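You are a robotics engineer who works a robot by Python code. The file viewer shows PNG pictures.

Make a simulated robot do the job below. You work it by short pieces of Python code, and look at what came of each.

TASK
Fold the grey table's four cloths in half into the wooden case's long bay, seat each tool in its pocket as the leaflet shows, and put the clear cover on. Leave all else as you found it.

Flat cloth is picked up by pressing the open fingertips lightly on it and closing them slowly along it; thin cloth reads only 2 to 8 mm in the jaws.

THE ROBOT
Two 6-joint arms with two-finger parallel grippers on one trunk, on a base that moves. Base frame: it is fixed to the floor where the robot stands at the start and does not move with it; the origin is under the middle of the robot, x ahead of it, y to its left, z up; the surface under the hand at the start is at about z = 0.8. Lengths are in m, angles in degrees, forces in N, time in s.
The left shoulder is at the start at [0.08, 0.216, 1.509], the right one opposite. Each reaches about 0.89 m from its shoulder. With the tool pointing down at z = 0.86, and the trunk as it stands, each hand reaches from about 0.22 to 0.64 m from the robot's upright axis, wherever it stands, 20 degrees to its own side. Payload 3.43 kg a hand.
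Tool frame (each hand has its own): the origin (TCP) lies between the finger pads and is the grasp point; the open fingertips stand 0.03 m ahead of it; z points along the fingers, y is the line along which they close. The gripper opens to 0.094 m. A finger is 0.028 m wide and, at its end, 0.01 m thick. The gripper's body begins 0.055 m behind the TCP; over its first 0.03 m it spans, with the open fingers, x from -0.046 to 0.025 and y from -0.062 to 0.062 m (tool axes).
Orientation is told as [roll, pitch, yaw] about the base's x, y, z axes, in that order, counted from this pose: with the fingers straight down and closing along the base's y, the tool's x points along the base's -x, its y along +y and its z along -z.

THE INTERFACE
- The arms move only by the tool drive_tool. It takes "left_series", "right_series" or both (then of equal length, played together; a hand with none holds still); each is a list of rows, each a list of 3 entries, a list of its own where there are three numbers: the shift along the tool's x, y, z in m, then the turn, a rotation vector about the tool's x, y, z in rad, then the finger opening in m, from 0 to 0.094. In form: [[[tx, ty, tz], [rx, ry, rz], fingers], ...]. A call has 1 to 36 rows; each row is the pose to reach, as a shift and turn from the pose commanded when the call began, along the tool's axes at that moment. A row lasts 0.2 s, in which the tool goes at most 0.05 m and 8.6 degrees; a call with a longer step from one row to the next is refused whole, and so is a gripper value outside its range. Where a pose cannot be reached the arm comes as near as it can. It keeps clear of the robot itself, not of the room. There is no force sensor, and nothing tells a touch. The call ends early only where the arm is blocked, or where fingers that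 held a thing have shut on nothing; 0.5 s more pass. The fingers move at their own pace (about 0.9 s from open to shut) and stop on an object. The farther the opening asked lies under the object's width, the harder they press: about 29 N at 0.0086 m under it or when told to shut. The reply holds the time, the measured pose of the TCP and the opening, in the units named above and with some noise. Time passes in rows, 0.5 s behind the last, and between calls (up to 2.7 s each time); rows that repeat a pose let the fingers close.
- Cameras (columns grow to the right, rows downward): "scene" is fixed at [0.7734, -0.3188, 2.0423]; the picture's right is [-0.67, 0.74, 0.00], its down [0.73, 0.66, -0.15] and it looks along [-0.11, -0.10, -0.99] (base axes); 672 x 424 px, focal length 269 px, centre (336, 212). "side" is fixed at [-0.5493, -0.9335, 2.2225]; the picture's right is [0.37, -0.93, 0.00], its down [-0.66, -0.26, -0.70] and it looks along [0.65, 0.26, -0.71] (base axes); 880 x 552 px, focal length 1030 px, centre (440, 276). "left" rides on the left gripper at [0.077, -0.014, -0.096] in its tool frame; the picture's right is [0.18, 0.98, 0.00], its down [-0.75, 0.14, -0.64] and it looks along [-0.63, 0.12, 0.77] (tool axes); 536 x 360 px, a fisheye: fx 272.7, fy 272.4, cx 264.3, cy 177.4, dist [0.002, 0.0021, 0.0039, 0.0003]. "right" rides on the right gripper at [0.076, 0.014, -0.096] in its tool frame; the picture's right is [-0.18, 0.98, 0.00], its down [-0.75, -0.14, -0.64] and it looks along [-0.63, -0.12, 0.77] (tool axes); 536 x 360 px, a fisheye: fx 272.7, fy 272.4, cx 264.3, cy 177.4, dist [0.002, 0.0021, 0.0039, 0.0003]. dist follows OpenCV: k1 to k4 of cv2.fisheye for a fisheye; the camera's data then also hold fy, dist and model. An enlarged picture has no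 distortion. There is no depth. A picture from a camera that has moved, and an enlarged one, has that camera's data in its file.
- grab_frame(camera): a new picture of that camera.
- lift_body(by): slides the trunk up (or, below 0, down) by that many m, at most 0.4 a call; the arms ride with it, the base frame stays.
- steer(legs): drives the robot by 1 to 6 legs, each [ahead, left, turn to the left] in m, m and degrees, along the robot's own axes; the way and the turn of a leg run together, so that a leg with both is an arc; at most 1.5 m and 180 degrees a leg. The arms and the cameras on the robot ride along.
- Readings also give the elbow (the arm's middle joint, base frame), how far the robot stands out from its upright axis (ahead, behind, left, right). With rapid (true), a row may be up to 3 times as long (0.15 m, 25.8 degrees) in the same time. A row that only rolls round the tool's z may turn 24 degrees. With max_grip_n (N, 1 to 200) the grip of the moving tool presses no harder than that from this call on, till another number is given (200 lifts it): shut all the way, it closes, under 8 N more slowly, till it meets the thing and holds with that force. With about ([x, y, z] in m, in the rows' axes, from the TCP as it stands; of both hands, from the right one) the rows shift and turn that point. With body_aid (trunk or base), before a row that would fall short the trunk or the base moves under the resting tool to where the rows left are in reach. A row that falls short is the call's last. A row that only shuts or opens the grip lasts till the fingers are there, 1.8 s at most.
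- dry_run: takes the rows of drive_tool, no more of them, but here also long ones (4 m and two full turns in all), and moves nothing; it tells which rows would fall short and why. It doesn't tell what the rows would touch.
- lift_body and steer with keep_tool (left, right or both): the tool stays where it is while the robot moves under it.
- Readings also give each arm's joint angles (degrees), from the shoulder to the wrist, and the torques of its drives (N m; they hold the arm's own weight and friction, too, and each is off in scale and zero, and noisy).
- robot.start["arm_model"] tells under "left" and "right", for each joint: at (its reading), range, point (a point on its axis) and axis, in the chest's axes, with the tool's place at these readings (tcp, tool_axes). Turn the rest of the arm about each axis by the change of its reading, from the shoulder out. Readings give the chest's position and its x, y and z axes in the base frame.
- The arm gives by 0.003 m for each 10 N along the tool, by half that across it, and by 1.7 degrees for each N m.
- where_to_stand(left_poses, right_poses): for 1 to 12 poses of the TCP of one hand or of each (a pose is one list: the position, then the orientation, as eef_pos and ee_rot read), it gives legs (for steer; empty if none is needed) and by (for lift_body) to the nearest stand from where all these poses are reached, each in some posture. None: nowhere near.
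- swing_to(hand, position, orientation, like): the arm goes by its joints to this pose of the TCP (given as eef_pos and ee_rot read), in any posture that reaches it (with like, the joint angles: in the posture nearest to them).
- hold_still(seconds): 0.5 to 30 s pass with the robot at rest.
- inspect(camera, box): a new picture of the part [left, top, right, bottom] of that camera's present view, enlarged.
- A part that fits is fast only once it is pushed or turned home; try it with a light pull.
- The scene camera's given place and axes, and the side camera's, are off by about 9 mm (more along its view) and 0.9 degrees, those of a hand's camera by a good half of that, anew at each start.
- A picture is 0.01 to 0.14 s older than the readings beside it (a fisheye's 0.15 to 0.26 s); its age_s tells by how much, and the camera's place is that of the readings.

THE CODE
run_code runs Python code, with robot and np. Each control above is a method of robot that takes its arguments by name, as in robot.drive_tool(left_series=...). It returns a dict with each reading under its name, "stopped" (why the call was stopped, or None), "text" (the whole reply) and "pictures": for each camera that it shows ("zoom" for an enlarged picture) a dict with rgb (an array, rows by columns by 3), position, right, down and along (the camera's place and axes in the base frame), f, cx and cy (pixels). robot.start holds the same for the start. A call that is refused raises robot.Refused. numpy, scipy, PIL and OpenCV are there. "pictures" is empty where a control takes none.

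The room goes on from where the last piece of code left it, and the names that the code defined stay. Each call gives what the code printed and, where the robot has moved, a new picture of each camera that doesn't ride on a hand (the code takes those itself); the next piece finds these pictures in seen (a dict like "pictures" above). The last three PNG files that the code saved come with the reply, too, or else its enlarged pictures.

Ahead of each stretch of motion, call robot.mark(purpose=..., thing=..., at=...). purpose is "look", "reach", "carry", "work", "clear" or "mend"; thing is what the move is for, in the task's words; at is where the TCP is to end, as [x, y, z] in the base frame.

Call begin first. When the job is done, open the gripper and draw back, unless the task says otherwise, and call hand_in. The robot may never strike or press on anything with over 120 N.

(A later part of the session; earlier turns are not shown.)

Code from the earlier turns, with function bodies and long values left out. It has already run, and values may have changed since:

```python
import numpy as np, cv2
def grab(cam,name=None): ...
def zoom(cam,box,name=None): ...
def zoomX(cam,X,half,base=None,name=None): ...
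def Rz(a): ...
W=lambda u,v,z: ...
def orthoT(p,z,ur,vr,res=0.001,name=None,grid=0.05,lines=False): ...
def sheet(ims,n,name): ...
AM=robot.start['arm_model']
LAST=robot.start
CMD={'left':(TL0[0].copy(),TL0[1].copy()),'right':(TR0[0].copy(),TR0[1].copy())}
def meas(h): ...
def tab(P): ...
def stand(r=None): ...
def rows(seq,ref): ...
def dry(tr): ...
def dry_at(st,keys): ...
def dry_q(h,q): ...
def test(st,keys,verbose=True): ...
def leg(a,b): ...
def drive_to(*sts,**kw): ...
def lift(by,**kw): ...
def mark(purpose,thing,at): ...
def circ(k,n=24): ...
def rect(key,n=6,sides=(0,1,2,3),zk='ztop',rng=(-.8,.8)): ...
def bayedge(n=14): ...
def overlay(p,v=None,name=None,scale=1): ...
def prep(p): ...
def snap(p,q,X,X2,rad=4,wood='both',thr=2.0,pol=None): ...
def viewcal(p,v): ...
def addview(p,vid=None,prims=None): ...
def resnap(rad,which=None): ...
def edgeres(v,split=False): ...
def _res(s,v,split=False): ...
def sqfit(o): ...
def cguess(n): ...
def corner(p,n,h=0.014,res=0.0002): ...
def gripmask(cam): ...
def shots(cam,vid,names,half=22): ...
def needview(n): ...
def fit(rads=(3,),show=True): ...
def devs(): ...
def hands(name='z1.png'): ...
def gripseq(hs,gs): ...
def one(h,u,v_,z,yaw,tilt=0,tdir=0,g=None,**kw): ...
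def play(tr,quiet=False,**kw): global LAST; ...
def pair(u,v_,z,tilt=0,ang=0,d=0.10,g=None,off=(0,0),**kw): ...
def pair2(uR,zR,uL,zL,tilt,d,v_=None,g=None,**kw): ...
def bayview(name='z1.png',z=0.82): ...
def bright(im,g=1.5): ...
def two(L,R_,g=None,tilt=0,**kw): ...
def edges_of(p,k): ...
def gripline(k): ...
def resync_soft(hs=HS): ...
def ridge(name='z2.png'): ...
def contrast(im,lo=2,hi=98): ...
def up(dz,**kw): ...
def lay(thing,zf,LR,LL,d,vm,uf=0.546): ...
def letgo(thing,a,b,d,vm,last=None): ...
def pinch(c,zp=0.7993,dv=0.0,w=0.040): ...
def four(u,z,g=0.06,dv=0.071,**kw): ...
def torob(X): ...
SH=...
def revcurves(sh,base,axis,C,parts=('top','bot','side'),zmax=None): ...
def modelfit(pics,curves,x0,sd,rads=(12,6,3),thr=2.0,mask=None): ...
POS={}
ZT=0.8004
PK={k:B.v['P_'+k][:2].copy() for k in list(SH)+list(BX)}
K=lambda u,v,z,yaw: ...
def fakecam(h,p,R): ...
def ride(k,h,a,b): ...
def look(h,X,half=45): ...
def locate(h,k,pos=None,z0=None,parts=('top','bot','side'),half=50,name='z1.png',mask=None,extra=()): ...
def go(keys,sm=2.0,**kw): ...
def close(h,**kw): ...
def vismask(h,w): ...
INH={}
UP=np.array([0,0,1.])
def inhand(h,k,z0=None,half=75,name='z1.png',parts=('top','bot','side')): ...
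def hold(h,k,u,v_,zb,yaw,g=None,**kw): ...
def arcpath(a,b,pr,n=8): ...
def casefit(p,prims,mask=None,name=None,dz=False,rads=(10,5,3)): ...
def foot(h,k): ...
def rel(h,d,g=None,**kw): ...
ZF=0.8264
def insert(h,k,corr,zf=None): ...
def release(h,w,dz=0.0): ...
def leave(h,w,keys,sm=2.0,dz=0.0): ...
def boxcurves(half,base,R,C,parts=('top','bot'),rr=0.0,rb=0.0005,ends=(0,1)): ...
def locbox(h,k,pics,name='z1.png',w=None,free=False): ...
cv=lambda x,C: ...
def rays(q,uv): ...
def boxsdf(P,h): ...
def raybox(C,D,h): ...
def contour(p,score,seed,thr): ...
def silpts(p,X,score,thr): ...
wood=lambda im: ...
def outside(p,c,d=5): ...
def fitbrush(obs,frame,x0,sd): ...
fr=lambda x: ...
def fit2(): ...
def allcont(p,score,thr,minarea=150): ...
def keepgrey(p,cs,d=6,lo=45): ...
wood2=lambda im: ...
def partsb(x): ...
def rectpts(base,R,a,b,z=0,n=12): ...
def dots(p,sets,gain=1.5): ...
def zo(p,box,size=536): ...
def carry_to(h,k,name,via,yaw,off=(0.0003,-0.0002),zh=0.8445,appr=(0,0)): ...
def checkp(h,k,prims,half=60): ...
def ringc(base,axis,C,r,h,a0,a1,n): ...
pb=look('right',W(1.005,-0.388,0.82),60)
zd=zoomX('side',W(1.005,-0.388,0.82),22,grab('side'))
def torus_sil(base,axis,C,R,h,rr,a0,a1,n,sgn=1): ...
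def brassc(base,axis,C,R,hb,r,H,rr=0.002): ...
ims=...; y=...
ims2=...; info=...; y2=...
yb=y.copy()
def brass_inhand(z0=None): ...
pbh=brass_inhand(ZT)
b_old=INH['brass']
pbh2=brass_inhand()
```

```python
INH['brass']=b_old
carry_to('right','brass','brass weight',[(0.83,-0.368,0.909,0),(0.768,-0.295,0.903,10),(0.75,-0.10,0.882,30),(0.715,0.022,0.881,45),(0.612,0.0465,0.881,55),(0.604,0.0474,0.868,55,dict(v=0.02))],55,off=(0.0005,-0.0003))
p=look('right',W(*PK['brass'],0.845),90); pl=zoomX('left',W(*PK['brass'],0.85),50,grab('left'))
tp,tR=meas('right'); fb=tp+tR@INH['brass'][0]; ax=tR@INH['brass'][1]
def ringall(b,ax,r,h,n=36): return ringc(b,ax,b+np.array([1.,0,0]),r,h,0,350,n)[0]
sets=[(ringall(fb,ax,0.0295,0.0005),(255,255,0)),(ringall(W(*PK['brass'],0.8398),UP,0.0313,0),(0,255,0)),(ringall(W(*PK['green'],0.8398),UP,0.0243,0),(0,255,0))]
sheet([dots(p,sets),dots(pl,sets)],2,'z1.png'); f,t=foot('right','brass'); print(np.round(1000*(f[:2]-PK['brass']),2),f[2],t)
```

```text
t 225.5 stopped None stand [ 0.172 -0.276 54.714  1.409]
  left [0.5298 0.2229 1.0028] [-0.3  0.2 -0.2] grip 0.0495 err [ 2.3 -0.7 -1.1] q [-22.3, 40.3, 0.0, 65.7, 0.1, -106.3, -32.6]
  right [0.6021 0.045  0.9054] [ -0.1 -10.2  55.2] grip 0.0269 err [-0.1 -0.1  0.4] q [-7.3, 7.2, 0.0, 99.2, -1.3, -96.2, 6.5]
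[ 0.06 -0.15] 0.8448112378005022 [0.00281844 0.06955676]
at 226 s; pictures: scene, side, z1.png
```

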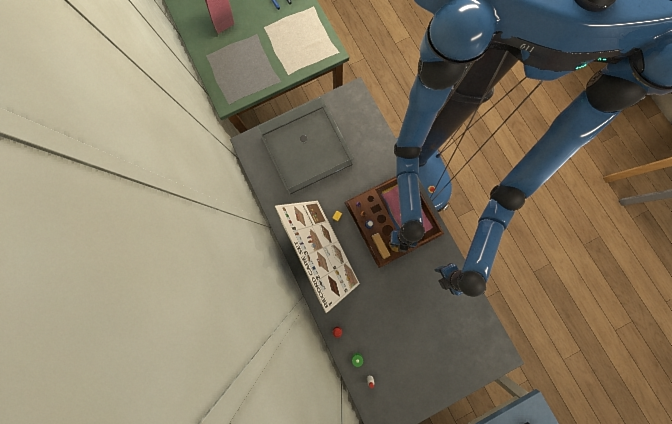

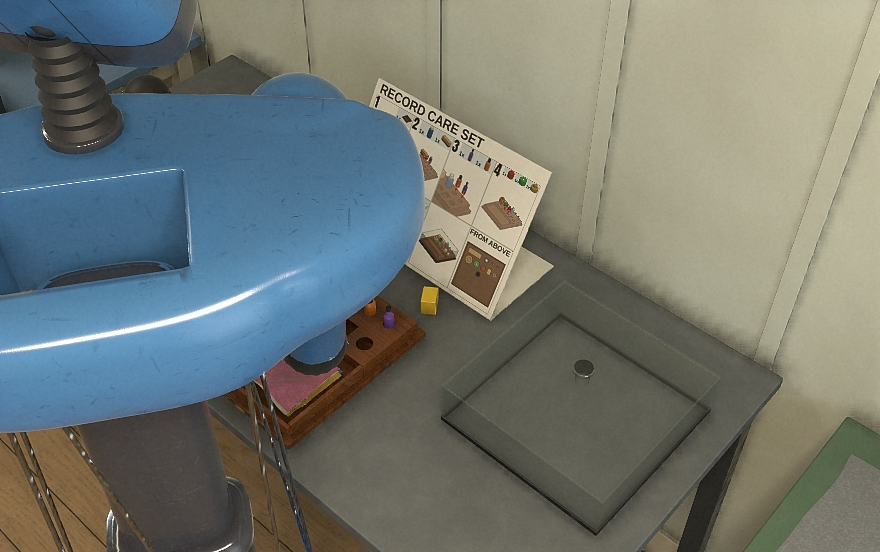

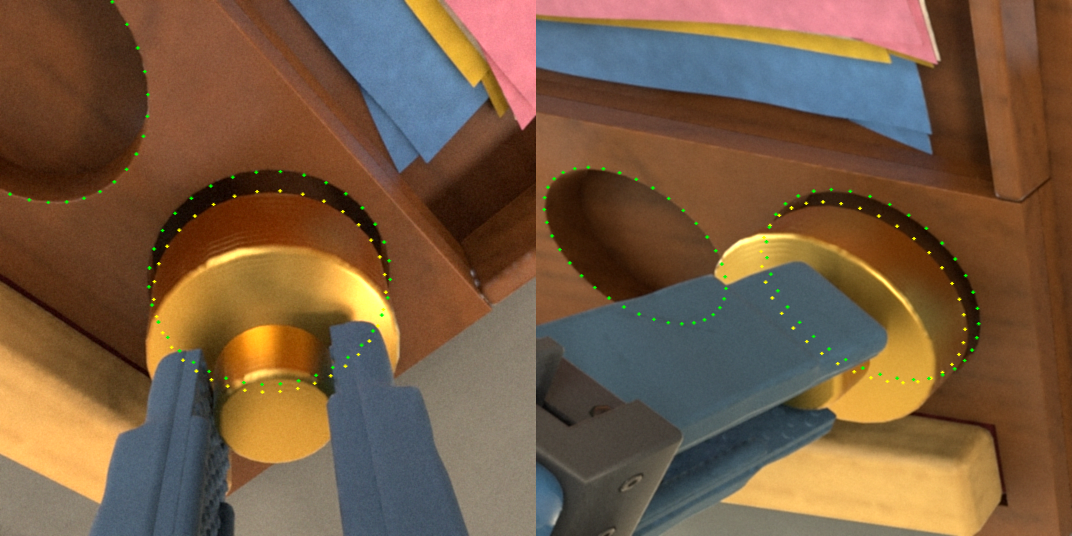

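```python
print(LAST['right_joint torques'])
f=insert('right','brass',(0.0001,-0.0002),zf=0.8252)
p=look('right',W(*PK['brass'],0.845),90); pl=zoomX('left',W(*PK['brass'],0.85),50,grab('left'))
sheet([dots(p,[]),dots(pl,[])],2,'z1.png')
```

```text
[0.2, 14.44, 0.16, 9.48, -0.05, 0.42, 0.07]
t 227.0 stopped None stand [ 0.172 -0.276 54.706  1.409]
  left [0.5297 0.2225 1.003 ] [-0.2  0.2 -0.2] grip 0.0495 err [ 2.2 -1.1 -0.9] q [-22.3, 40.3, 0.0, 65.7, 0.1, -106.2, -32.6]
  right [0.6021 0.0452 0.8871] [ -0.1 -10.2  55.2] grip 0.0269 err [-0.2  0.3  1.7] q [-7.3, 6.8, 0.0, 96.2, -1.3, -92.9, 6.6]
foot now [0.6032 0.0479 0.8265] short by mm 1.35 tq [-0.41, 13.67, 0.08, 8.98, 0.02, 0.38, 0.1]
at 227 s; pictures: scene, side, z1.png
```

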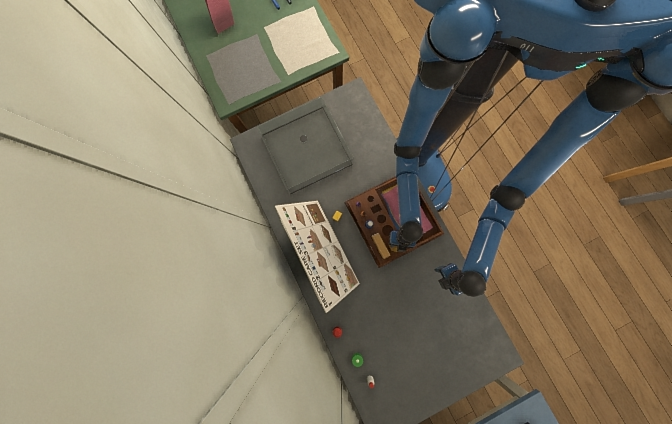

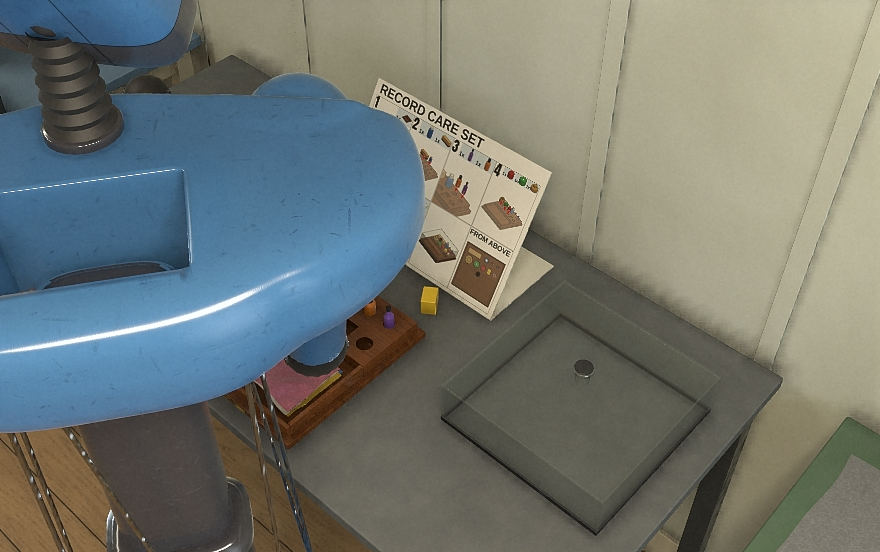

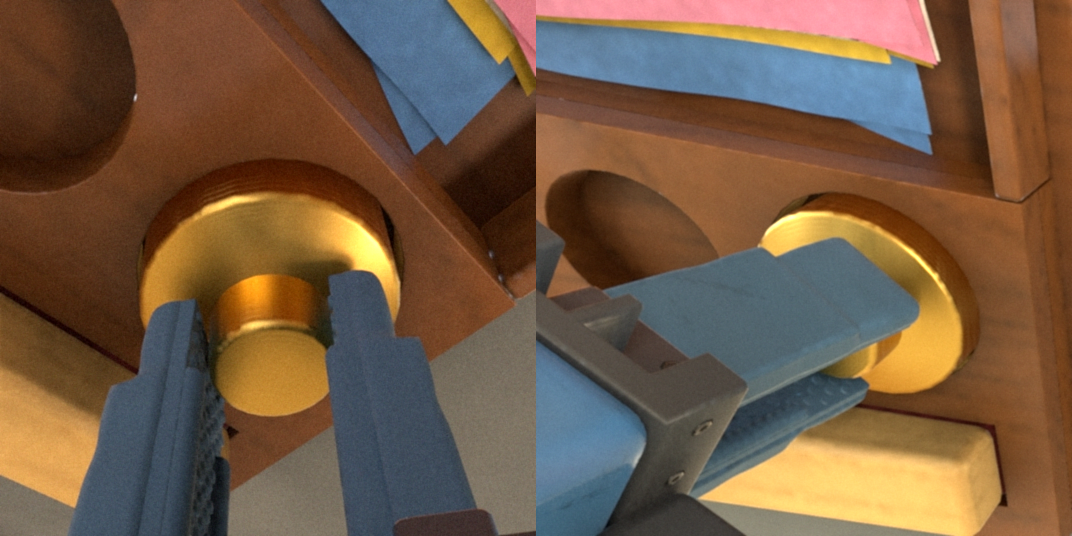

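```python
print(AM['right']['range'])
for st in [(0.172,0.33,54.7,1.409),(0.172,0.30,45,1.409)]:
    ks=[]
    for k,zt in (('red',0.818),('green',0.818),('white',0.82)):
        az=np.degrees(np.arctan2(POS[k][1]-0.28,POS[k][0]-0.39))
        ks+=[one('right',*POS[k],0.87,az,9,az),one('right',*POS[k],zt,az,9,az),one('right',0.76,0.2,0.90,-20,9,-20),one('right',*PK[k],0.90,-50,9,-50),one('right',*PK[k],0.844,-50,9,-50)]
    test(st,ks)
S=grab('scene'); orthoT(S,0.8,(-0.4,1.2),(0.0,1.5),res=0.002,name='z1.png',grid=0.1);
print(LAST['text'][-1500:])
```

```text
[[-107.0, 107.0], [-66.0, 124.0], [0.0, 0.0], [2.0, 147.0], [-164.0, 164.0], [-115.0, 115.0], [-172.0, 172.0]]
Traceback (most recent call last):
  File "code125", line 7, in <module>
    test(st,ks)
    ~~~~^^^^^^^
  File "code21", line 3, in test
    t=dry_at(st,keys); print(st,t[:400])
  File "code19", line 70, in dry_at
    return dry(tr)
  File "code19", line 65, in dry
    return robot.dry_run(**{h+'_series':rows([s[i] for i in ix],CMD[h]) for h,s in tr.items()})['text']
           ~~~~~~~~~~~~~^^^^^^^^^^^^^^^^^^^^^^^^^^^^^^^^^^^^^^^^^^^^^^^^^^^^^^^^^^^^^^^^^^^^^^^
Refused: row 15 goes too far
at 227 s; pictures: scene, side
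```

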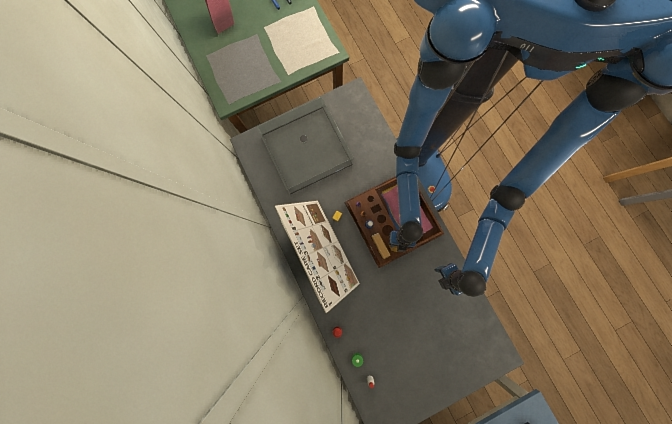

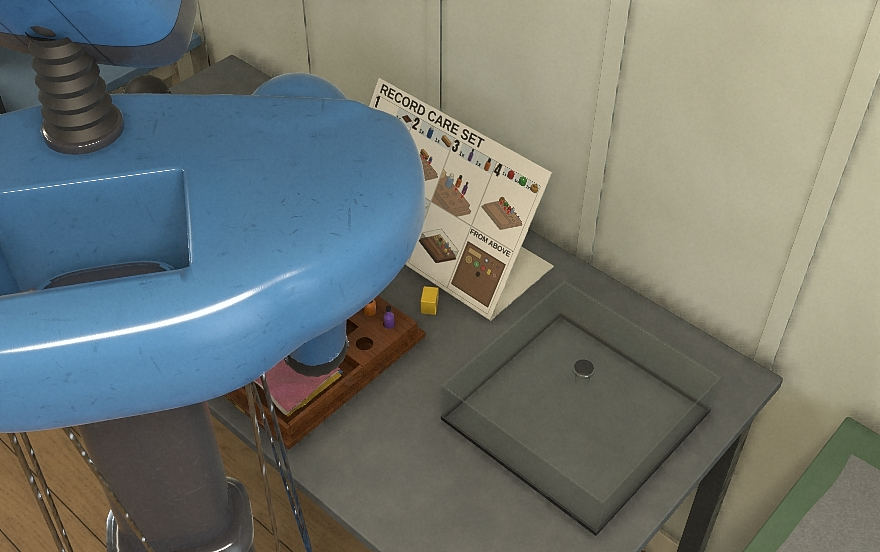

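```python
st=(0.176,0.385,38,1.365)
for k,zt,yw in (('red',0.818,-50),('green',0.818,-45),('white',0.82,-58)):
    az=np.degrees(np.arctan2(POS[k][1]-0.264,POS[k][0]-0.372))
    ks=[one('right',*POS[k],0.87,az,10,az),one('right',*POS[k],zt,az,10,az),one('right',0.86,0.25,0.89,-5,10,-5),one('right',0.68,0.07,0.90,-35,10,-35),one('right',*PK[k],0.90,yw,10,yw),one('right',*PK[k],0.844,yw,10,yw)]
    test(st,ks)
test(st,[one('right',*POS['yellow'][:2],0.87,-56,8,-56),one('right',*POS['yellow'][:2],0.818,-56,8,-56),one('right',0.74,-0.2,0.912,-70,8,-70),one('right',*PK['yellow'],0.912,-90,8,-90),one('right',*PK['yellow'],0.844,-90,8,-90)])
S=grab('scene'); orthoT(S,0.8,(-0.4,1.2),(0.0,1.5),res=0.002,name='z1.png',grid=0.1);
print(LAST['text'][-1500:])
grab('left','z2.png');
```

```text
(0.176, 0.385, 38, 1.365) every row is in reach
    [([38, 41, 53, 0, -84, 0], 0.0)]
    [([38, 43, 40, 0, -73, 0], 0.0)]
    [([39, 17, 96, -1, -103, 3], 0.0)]
    [([70, -1, 121, -1, -110, 3], 0.0)]
    [([95, 7, 112, 1, -109, -6], 0.0)]
    [([95, 4, 105, 1, -99, -6], 0.0)]
(0.176, 0.385, 38, 1.365) every row is in reach
    [([25, 39, 58, 0, -86, 0], 0.0)]
    [([25, 40, 46, 0, -76, 0], 0.0)]
    [([39, 17, 96, -1, -103, 3], 0.0)]
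    [([70, -1, 121, -1, -110, 3], 0.0)]
    [([90, 0, 121, 1, -110, -6], 0.0)]
    [([90, -3, 113, 1, -100, -6], 0.0)]
(0.176, 0.385, 38, 1.365) every row is in reach
    [([16, 43, 50, 0, -82, 0], 0.0)]
    [([16, 46, 35, 0, -71, 0], 0.0)]
    [([39, 17, 96, -1, -103, 3], 0.0)]
    [([70, -1, 121, -1, -110, 3], 0.0)]
    [([101, 20, 94, 1, -104, -5], 0.0)]
    [([101, 18, 87, 1, -95, -5], 0.0)]
(0.176, 0.385, 38, 1.365) every row is in reach
    [([86, 37, 61, -1, -90, 8], 0.0)]
    [([86, 38, 50, -1, -80, 9], 0.0)]
    [([88, 37, 69, -3, -98, 19], 0.0)]
    [([95, 16, 103, -5, -112, 31], 0.0)]
    [([95, 13, 94, -4, -100, 32], 0.0)]
clock: 227.0
left_eef_pos: [0.5742, 0.0209, 1.003]
left_ee_rot: [-0.2, 0.2, -20.9]
left_grip_width: 0.0495
left_joint angles: [-22.3, 40.3, 0.0, 65.7, 0.1, -106.2, -32.6]
left_joint torques: [-0.54, 19.45, -0.61, 5.89, -0.07, -0.07, 0.13]
left_elbow: [0.266, -0.043, 1.157]
right_eef_pos: [0.5792, -0.1705, 0.8871]
right_ee_rot: [-0.1, -10.2, 34.5]
right_grip_width: 0.0269
right_joint angles: [-7.3, 6.8, 0.0, 96.2, -1.3, -92.9, 6.6]
right_joint torques: [-0.41, 13.67, 0.08, 8.98, 0.02, 0.38, 0.1]
right_elbow: [0.31, -0.4, 1.054]
right joints allow a turn about the tool's z of: [160.0, -170.0]
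trunk travel left (down, up): [-0.741, 0.099]
robot x, y, heading: [0.0615, -0.3206, 34.1]
stands out: [0.67, 0.39, 0.35, 0.34]
chest position: [0.0634, -0.3191, 1.409]
chest axes: [[0.829, 0.5593, -0.0005], [-0.5593, 0.829, 0.0003], [0.0005, 0.0, 1.0]]
at 227 s; pictures: scene, side, z1.png, z2.png
```

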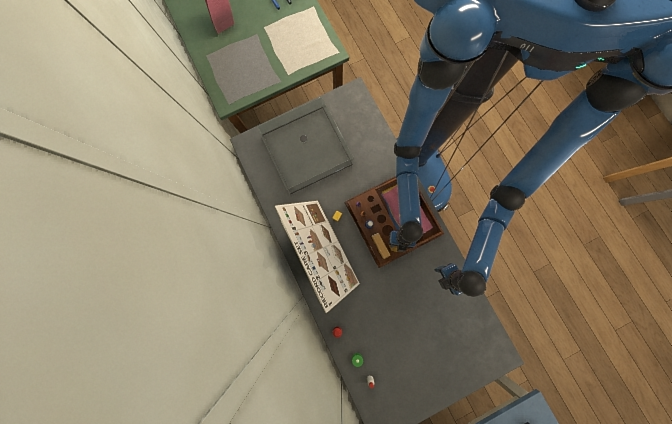

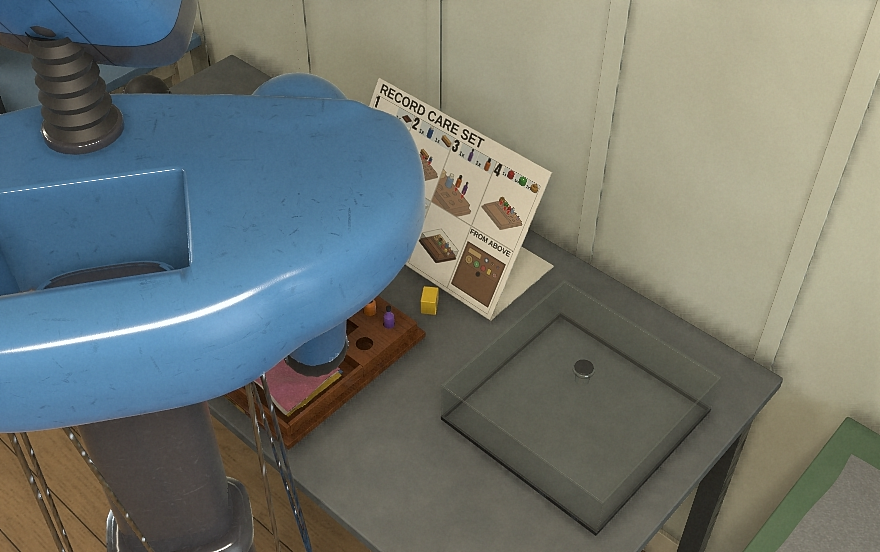

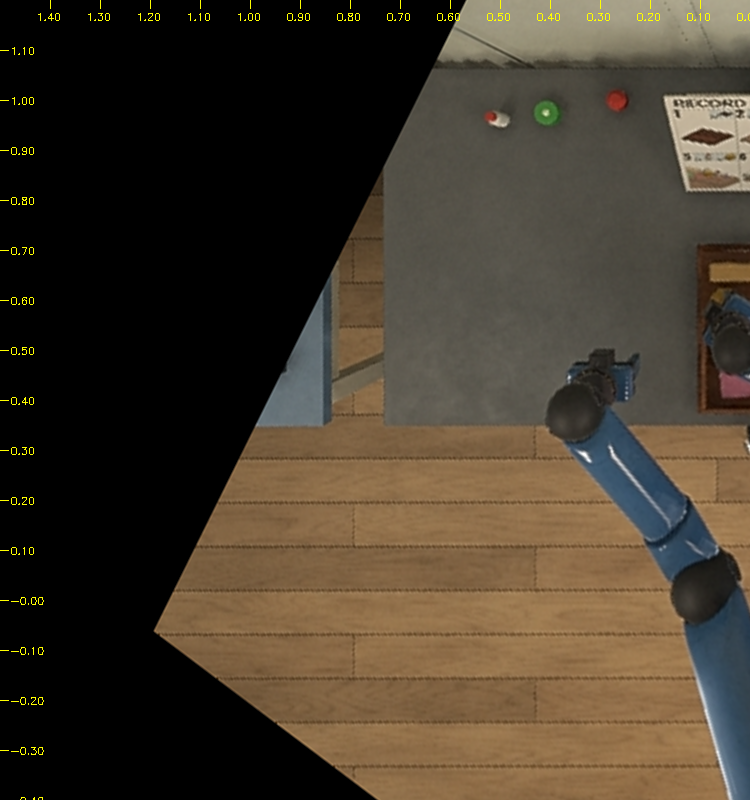

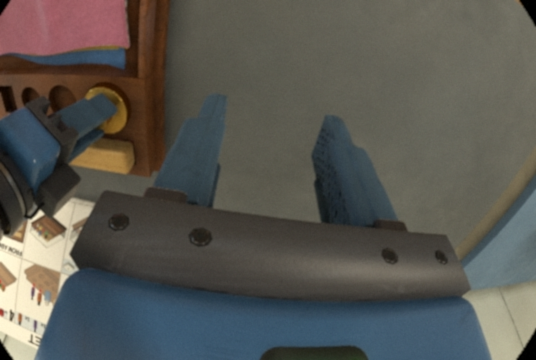

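```python
p_=tab(CMD['right'])[0]
mark('clear','brass weight',(p_[0],p_[1]+0.01,p_[2]+0.075))
leave('right',0.042,[rel('right',[0,0,0.03],g=0.042,v=0.03),rel('right',[0.0,0.02,0.078],g=0.056)],sm=1.5)
zoomX('left',W(*PK['brass'],0.85),50,grab('left'),'z1.png')
mark('reach','red tool',(*POS['red'],0.848))
drive_to((0.176,0.385,38))
lift(-0.044)
print(stand())
```

```text
t 229.6 stopped None stand [ 0.172 -0.276 54.714  1.409]
  left [0.5294 0.2225 1.0031] [-0.2  0.2 -0.2] grip 0.0495 err [ 1.9 -1.1 -0.8] q [-22.3, 40.3, 0.0, 65.7, 0.1, -106.3, -32.6]
  right [0.6021 0.0648 0.9628] [ -0.1 -10.3  55.2] grip 0.0558 err [-0.2 -0.1 -0.6] q [-8.5, 12.1, 0.0, 103.3, -1.6, -105.1, 7.5]
t 234.9 stopped None stand [ 0.175  0.388 37.917  1.409]
  left [0.6615 0.7625 1.0035] [ -0.2   0.2 -17. ] grip 0.0495 err [ 0.4 -0.3 -0.7] q [-22.3, 40.3, 0.0, 65.7, 0.1, -106.3, -32.6]
  right [0.6854 0.5903 0.9632] [  0.  -10.4  38.4] grip 0.0558 err [ 0.3 -0.4 -0. ] q [-8.5, 12.0, 0.0, 103.4, -1.6, -105.1, 7.5]
t 236.1 stopped None stand [ 0.175  0.389 37.923  1.365]
  left [0.6613 0.7631 0.9598] [ -0.2   0.2 -17. ] grip 0.0495 err [ 0.3 -0.2 -0.7] q [-22.3, 40.3, 0.0, 65.7, 0.1, -106.3, -32.6]
  right [0.6855 0.5909 0.9191] [ -0.1 -10.4  38.4] grip 0.0558 err [ 0.2 -0.4  0.1] q [-8.4, 12.0, 0.0, 103.3, -1.6, -105.1, 7.4]
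(np.float64(0.1745614666835326), np.float64(0.3890164191255865), np.float64(37.92277950033458), 1.3651)
at 236 s; pictures: scene, side, z1.png
```

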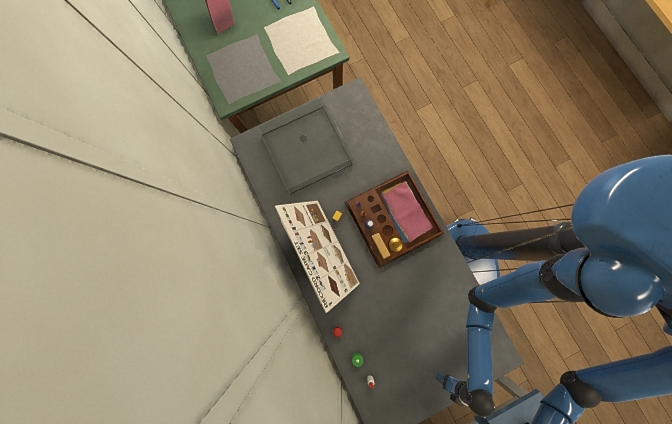

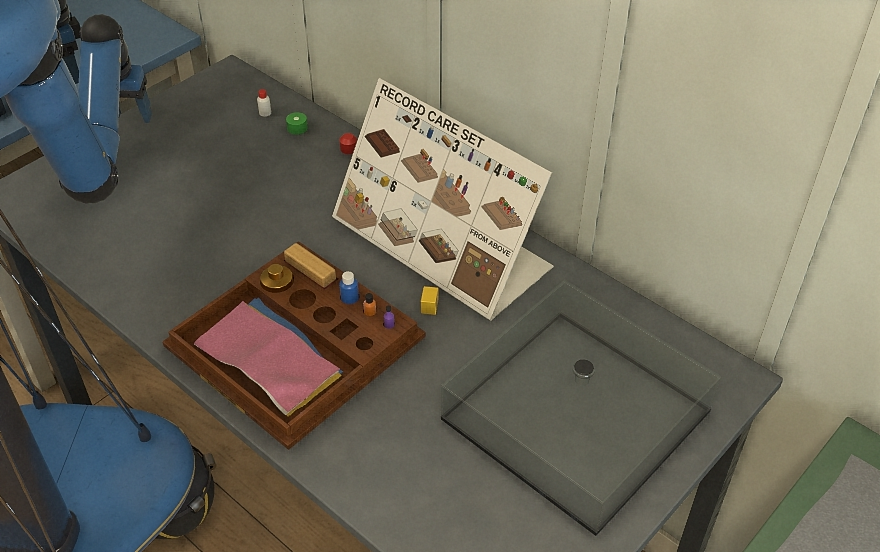

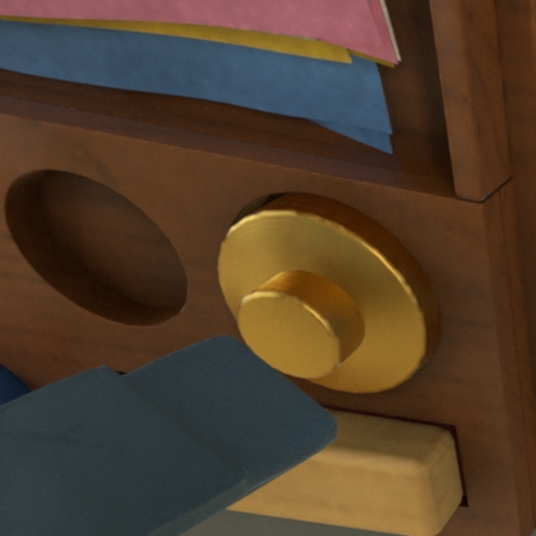

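```python
D2=grab('side'); S2=grab('scene')
a=zoom('side',[470,140,555,250]); b=zoom('side',[330,150,430,260]); c_=zoom('side',[420,215,520,315]); d=zoom('side',[245,80,365,165])
def cen(p,w=600):
    im=np.asarray(p['rgb']).astype(np.uint8); return im
sheet([cen(a),cen(b)],2,'z1.png'); sheet([cen(c_),cen(d)],2,'z2.png')
zoom('scene',[290,215,340,265],'z3.png');
```

```text
at 236 s; pictures: z1.png, z2.png, z3.png
```

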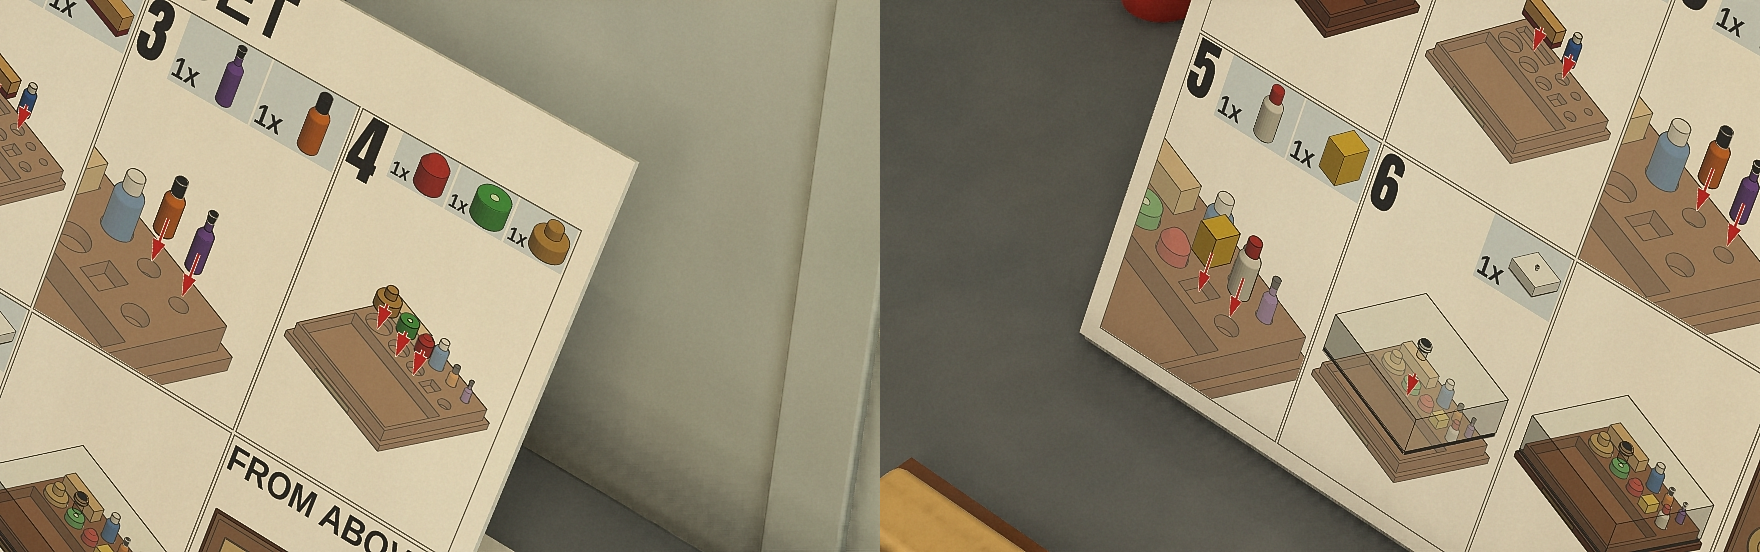

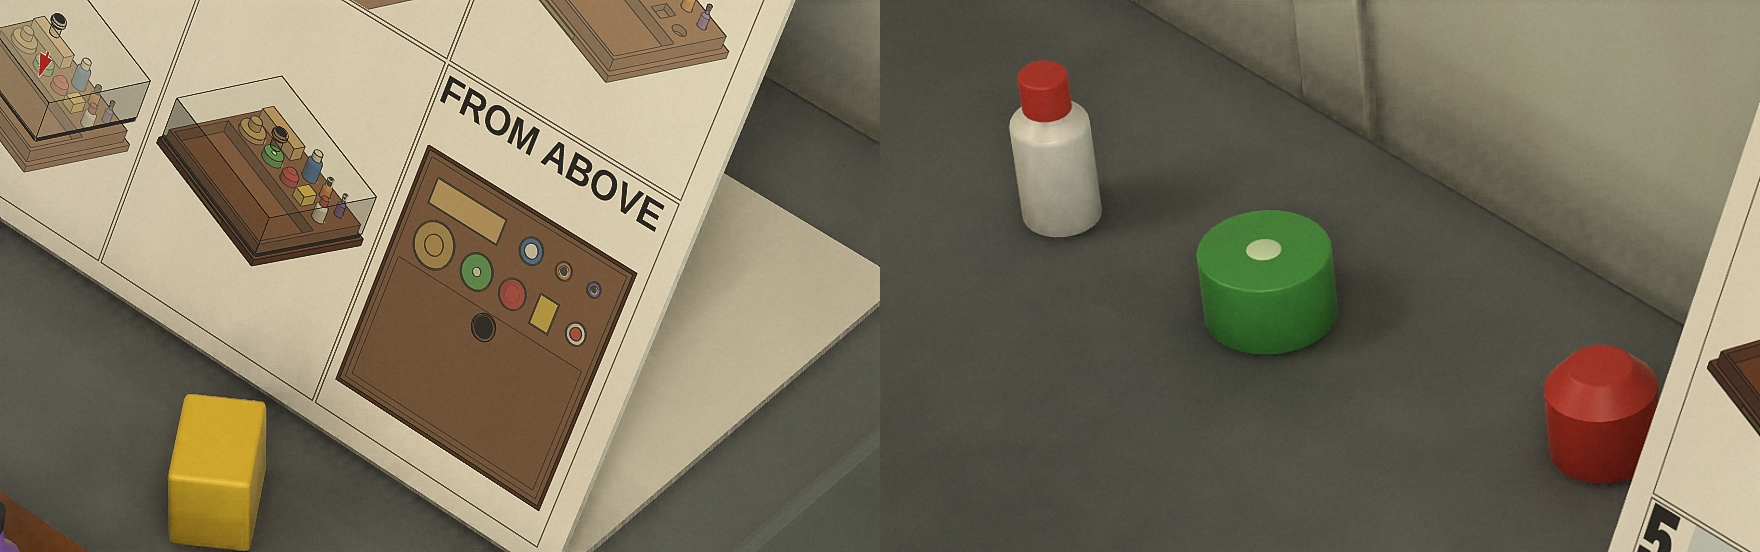

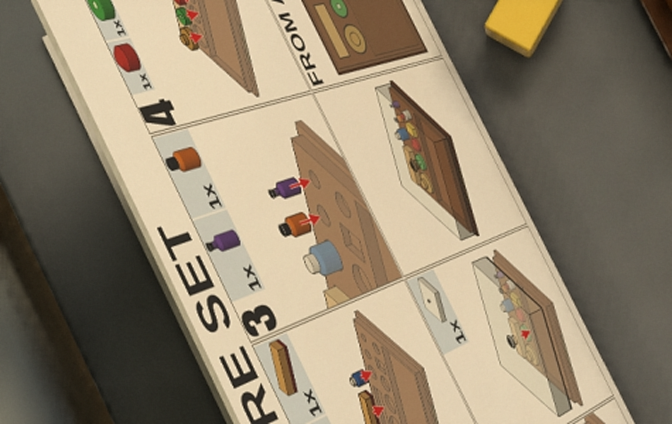

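```python
resync_soft()
TL=8
mark('reach','red tool',(*POS['red'],0.848))
go([one('right',0.90,0.33,0.885,5,TL,5,g=0.056),one('right',POS['red'][0]-0.006,POS['red'][1]+0.003,0.868,0,TL,0,g=0.056,v=0.035),one('right',*POS['red'],0.852,0,TL,0,g=0.056,n=1.4)],sm=2.0)
x=locate('right','red',mask=vismask('right',0.056),half=60)
```

```text
t 239.5 stopped None stand [ 0.175  0.389 37.923  1.365]
  left [0.6615 0.7633 0.9592] [ -0.2   0.2 -17. ] grip 0.0495 err [ 0.4 -0.  -1.3] q [-22.3, 40.3, 0.0, 65.6, 0.1, -106.2, -32.6]
  right [0.9933 0.2643 0.8819] [-0.2 -7.9  0.1] grip 0.0558 err [ 0.1 -0.1  0.2] q [38.3, 43.9, 0.0, 44.8, -0.1, -80.7, -0.4]
red seen at [0.9994 0.2652] diff mm [1.9 0.8] n 49 med 0.96 px inl 0.71
at 239 s; pictures: scene, side, z1.png
```

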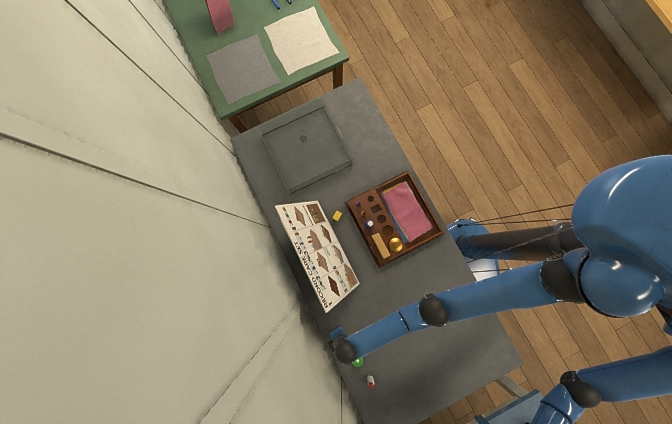

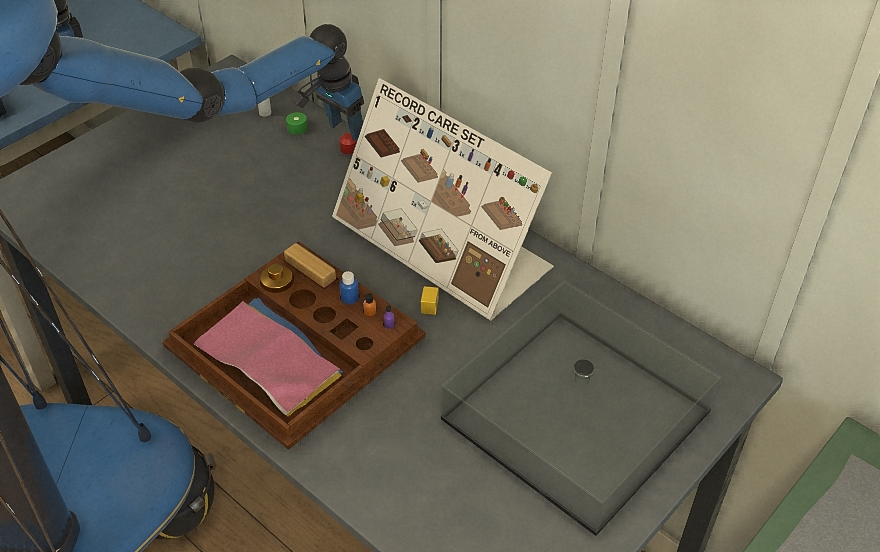

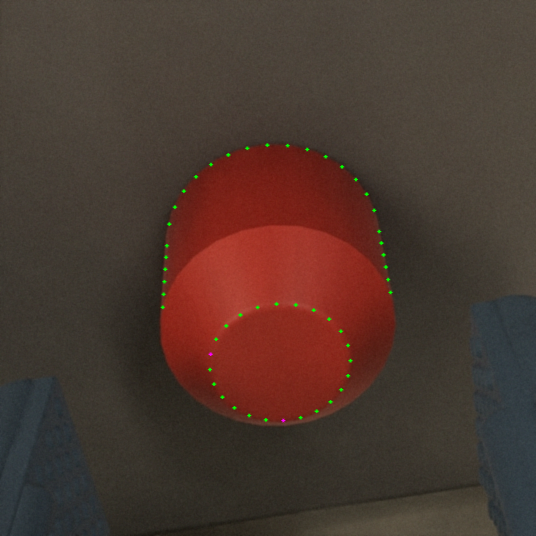

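```python
def shoulder_fit(h,k,pos,half=60):
    p=look(h,W(*pos[:2],ZT+SH[k]['H']*0.5),half)
    def cv(y,C):
        b=W(y[0],y[1],ZT); o=[revcurves(dict(SH[k],R=y[2],H=y[4],r=y[5]),b,UP,C),ringc(b,UP,C,y[2],y[3],0,345,24)]
        return np.concatenate([a for a,b in o]),np.concatenate([b for a,b in o])
    y,info,ims=modelfit([p],cv,[*pos[:2],SH[k]['R'],SH[k]['hb'],SH[k]['H'],SH[k]['r']],[.003,.003,.0003,.002,.002,.001],(10,6,4),thr=1.0,mask=vismask(h,LAST[h+'_grip_width']))
    print(np.round(y,4),info); sheet(ims,1,'z2.png'); return y
y=shoulder_fit('right','red',x)
assert np.abs(y[:2]-x).max()<0.002 and y[3]>0.023
SH['red'].update(R=y[2],hb=y[3],H=y[4],r=y[5]); POS['red']=y[:2].copy()
mark('reach','red tool',(y[0]-0.004,y[1],0.847))
go([one('right',y[0]+0.0003,y[1],0.838,0,TL,0,g=0.052,v=0.015),one('right',y[0]+0.0006,y[1],0.8172,0,TL,0,g=0.048,v=0.012)],sm=1.5)
close('right')
def inhand2(h,k,z0=None,half=75):
    tp,tR=meas(h)
    if z0 is not None: b0=(W(*POS[k][:2],z0)-tp)@tR; a0=tR.T@UP
    else: b0,a0=INH[k]
    e1=np.cross([0,1,0],a0); e1/=np.linalg.norm(e1); e2=np.cross(a0,e1)
    p=look(h,tp+tR@(b0+a0*SH[k]['H']*0.5),half)
    cv=lambda x,C:revcurves(SH[k],tp+tR@(b0+x[0]*e1+x[1]*e2),tR@a0,C)
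    x,info,ims=modelfit([p],cv,np.zeros(2),[.002,.001],(14,8,5,3),mask=vismask(h,LAST[h+'_grip_width']),thr=1.0)
    sheet(ims,1,'z1.png'); INH[k]=(b0+x[0]*e1+x[1]*e2,a0); print(k,'change mm',np.round(x*1000,2),np.round(INH[k][0]*1000,2),info); return p
inhand2('right','red',ZT);
```

```text
[0.9995 0.2651 0.019  0.0261 0.0352 0.011 ] n 73 med 0.23 px inl 0.89
t 241.1 stopped None stand [ 0.175  0.389 37.923  1.365]
  left [0.6616 0.7633 0.9591] [ -0.2   0.2 -17. ] grip 0.0495 err [ 0.5 -0.  -1.4] q [-22.3, 40.3, 0.0, 65.6, 0.1, -106.2, -32.6]
  right [0.9962 0.2651 0.8468] [-0.2 -7.9  0.1] grip 0.0499 err [ 0.3 -0.1 -0.1] q [38.2, 47.9, 0.0, 30.7, -0.1, -70.7, -0.3]
t 243.1 stopped None stand [ 0.175  0.389 37.93   1.365]
  left [0.6614 0.7635 0.9592] [ -0.2   0.2 -17. ] grip 0.0495 err [ 0.4  0.1 -1.3] q [-22.3, 40.3, 0.0, 65.6, 0.1, -106.2, -32.6]
  right [0.9967 0.264  0.8472] [-0.2 -7.9  0.1] grip 0.0367 err [ 0.9 -1.1  0.3] q [38.3, 48.1, 0.0, 30.2, -0.1, -70.5, -0.4]
red change mm [-0.55 -0.83] [ 4.41  0.16 46.66] n 39 med 0.51 px inl 0.90
at 243 s; pictures: scene, side, z2.png, z1.png
```

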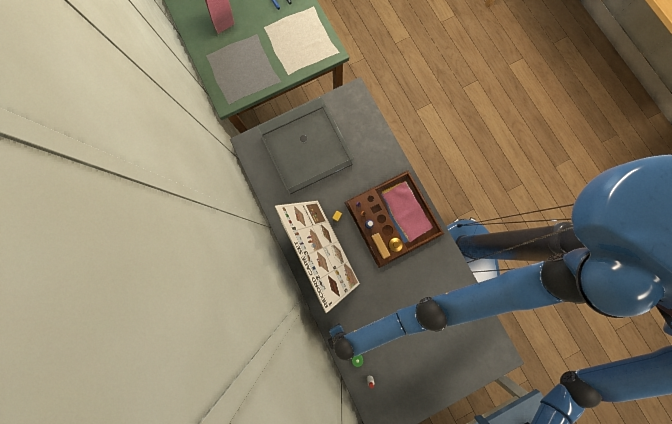

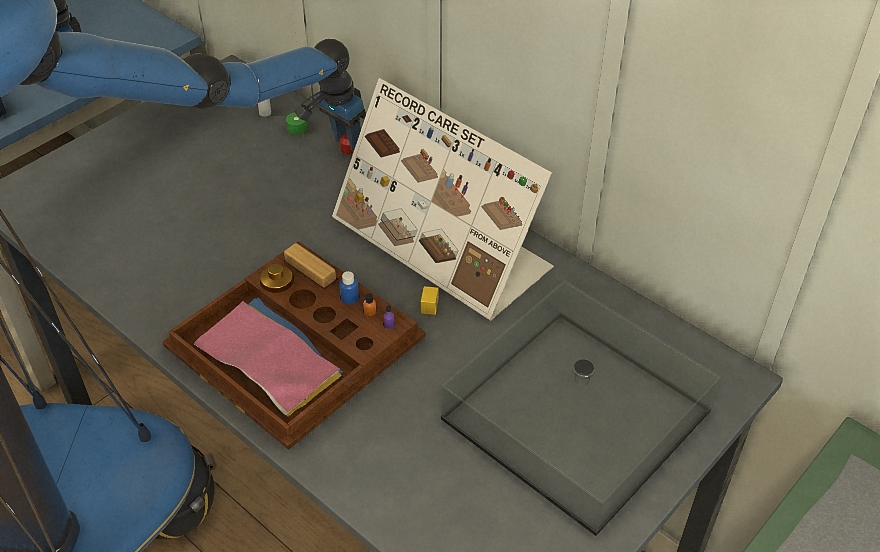

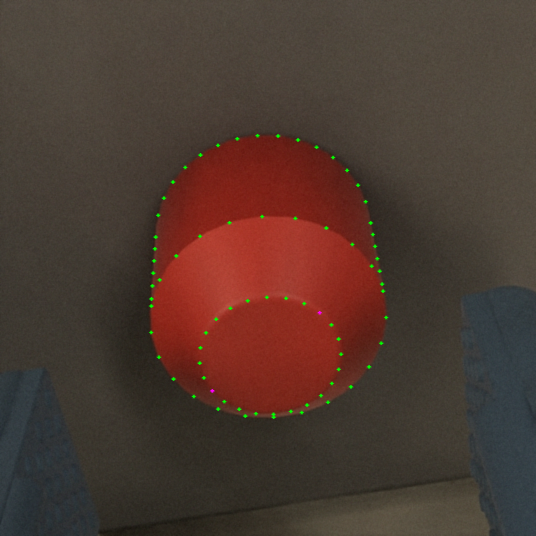

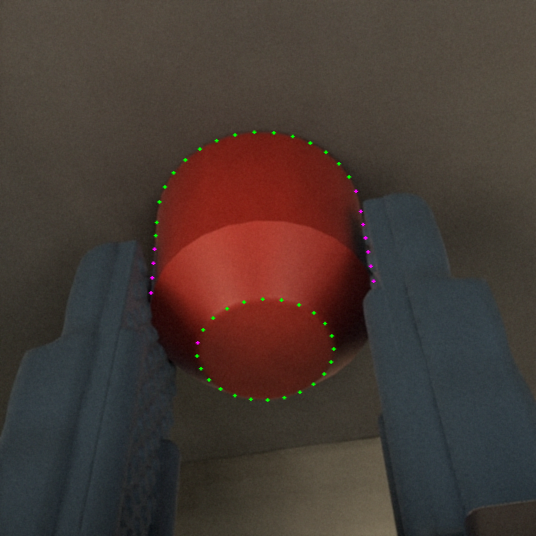

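```python
def checkp2(h,k,prims,half=110):
    inhand2(h,k)
    f,t=foot(h,k); print('foot - pocket mm',np.round(1000*(f[:2]-PK[k]),2),'z',round(f[2],4),'tilt',np.round(t,2))
    p=look(h,W(*PK[k],0.84),half); tp,tR=meas(h); vm=vismask(h,LAST[h+'_grip_width'])
    cyl=[(tp+tR@INH[k][0],tR@INH[k][1],SH[k]['R'],SH[k]['H'])]+[(W(*PK[j],ZF),UP,SH[j]['R'],SH[j]['H']) for j in SEATED]
    def m(pp,q,X):
        ok=vm(pp,q,X)
        for s in np.linspace(0.3,0.999,120):
            for b,a,R_,H_ in cyl:
                Q=q['position']+(X-q['position'])*s-b; z=Q@a; r=np.linalg.norm(Q-np.outer(z,a),axis=1)
                ok&=~((z>-0.001)&(z<H_)&(r<R_+0.001))
        return ok
    x,im=casefit(p,prims,mask=m,name='z2.png')
    c=PK[k]+x[:2]-f[:2]; print('correction mm',np.round(c*1000,2)); return c
SEATED=['blue','orange','purple','brass']
carry_to('right','red','red tool',[(0.988,0.266,0.838,0,dict(v=0.03)),(0.86,0.255,0.872,-5),(0.68,0.07,0.885,-35),(0.61,-0.045,0.880,-50)],-50,off=(0.0004,-0.0002),appr=(0,0.003))
c=checkp2('right','red',['red','green','yellow','white'])
```

```text
t 247.4 stopped None stand [ 0.175  0.389 37.923  1.365]
  left [0.6616 0.7632 0.9592] [ -0.2   0.2 -17. ] grip 0.0495 err [ 0.6 -0.1 -1.3] q [-22.3, 40.3, 0.0, 65.6, 0.1, -106.2, -32.6]
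  right [ 0.6037 -0.0798  0.8916] [ -0.4  -8.  -49.7] grip 0.0367 err [ 1.2 -1.2  0.3] q [94.4, 7.2, 0.0, 104.9, 0.6, -104.0, -6.5]
red change mm [ 0.11 -0.01] [ 4.3   0.15 46.68] n 39 med 0.44 px inl 0.74
foot - pocket mm [ 1.94 -1.81] z 0.8449 tilt [0.05 0.36]
case offset mm [ 0.94  0.23 -0.  ] deg -0.01 n 33 med 0.24 px inl 0.97
correction mm [-1.    2.04]
at 247 s; pictures: scene, side, z1.png, z2.png
```

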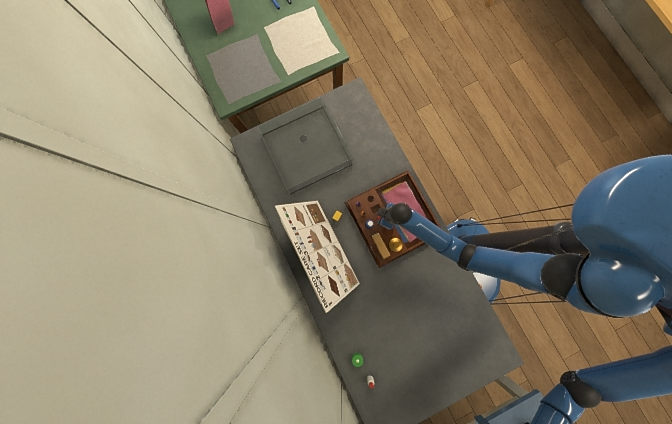

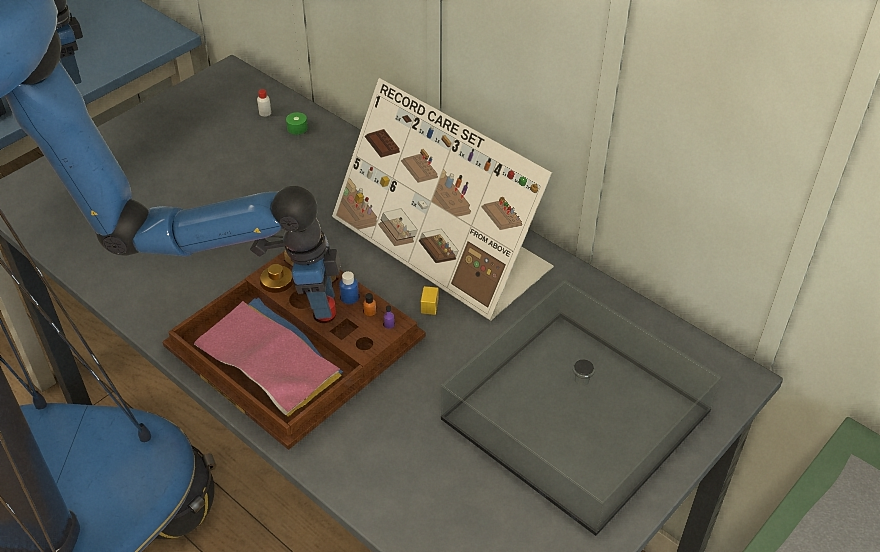

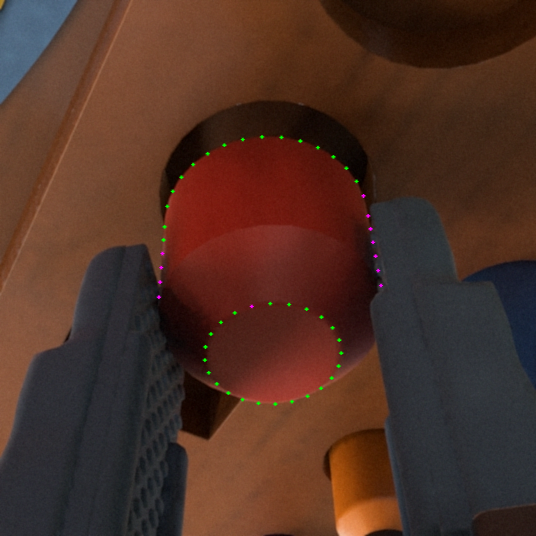

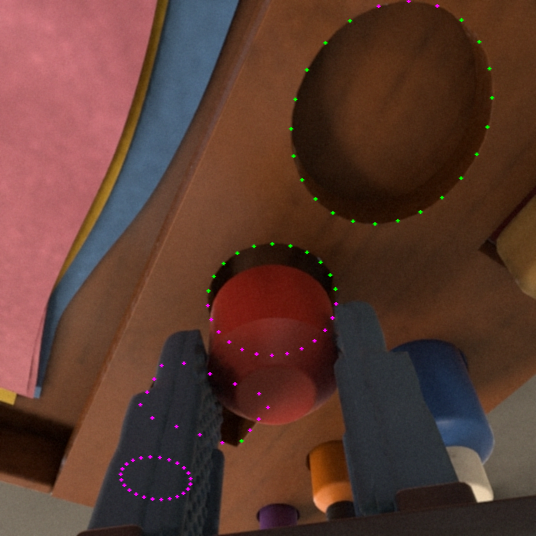

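```python
f=insert('right','red',c,zf=0.8256)
p=look('right',W(*PK['red'],0.845),70); zd=zoomX('side',W(*PK['red'],0.85),25,grab('side')); sheet([dots(p,[]),dots(zd,[])],2,'z1.png')
```

```text
t 248.6 stopped None stand [ 0.175  0.389 37.923  1.365]
  left [0.6615 0.7632 0.9592] [ -0.2   0.2 -17. ] grip 0.0495 err [ 0.5 -0.1 -1.3] q [-22.3, 40.3, 0.0, 65.6, 0.1, -106.2, -32.6]
  right [ 0.6029 -0.0776  0.8734] [ -0.4  -8.  -49.7] grip 0.0367 err [ 1.5 -1.   1.4] q [94.3, 6.2, 0.0, 102.7, 0.6, -100.9, -6.4]
foot now [ 0.6046 -0.0794  0.8267] short by mm 1.07 tq [0.04, 10.91, 0.1, 6.56, 0.12, 0.29, 0.04]
at 249 s; pictures: scene, side, z1.png
```

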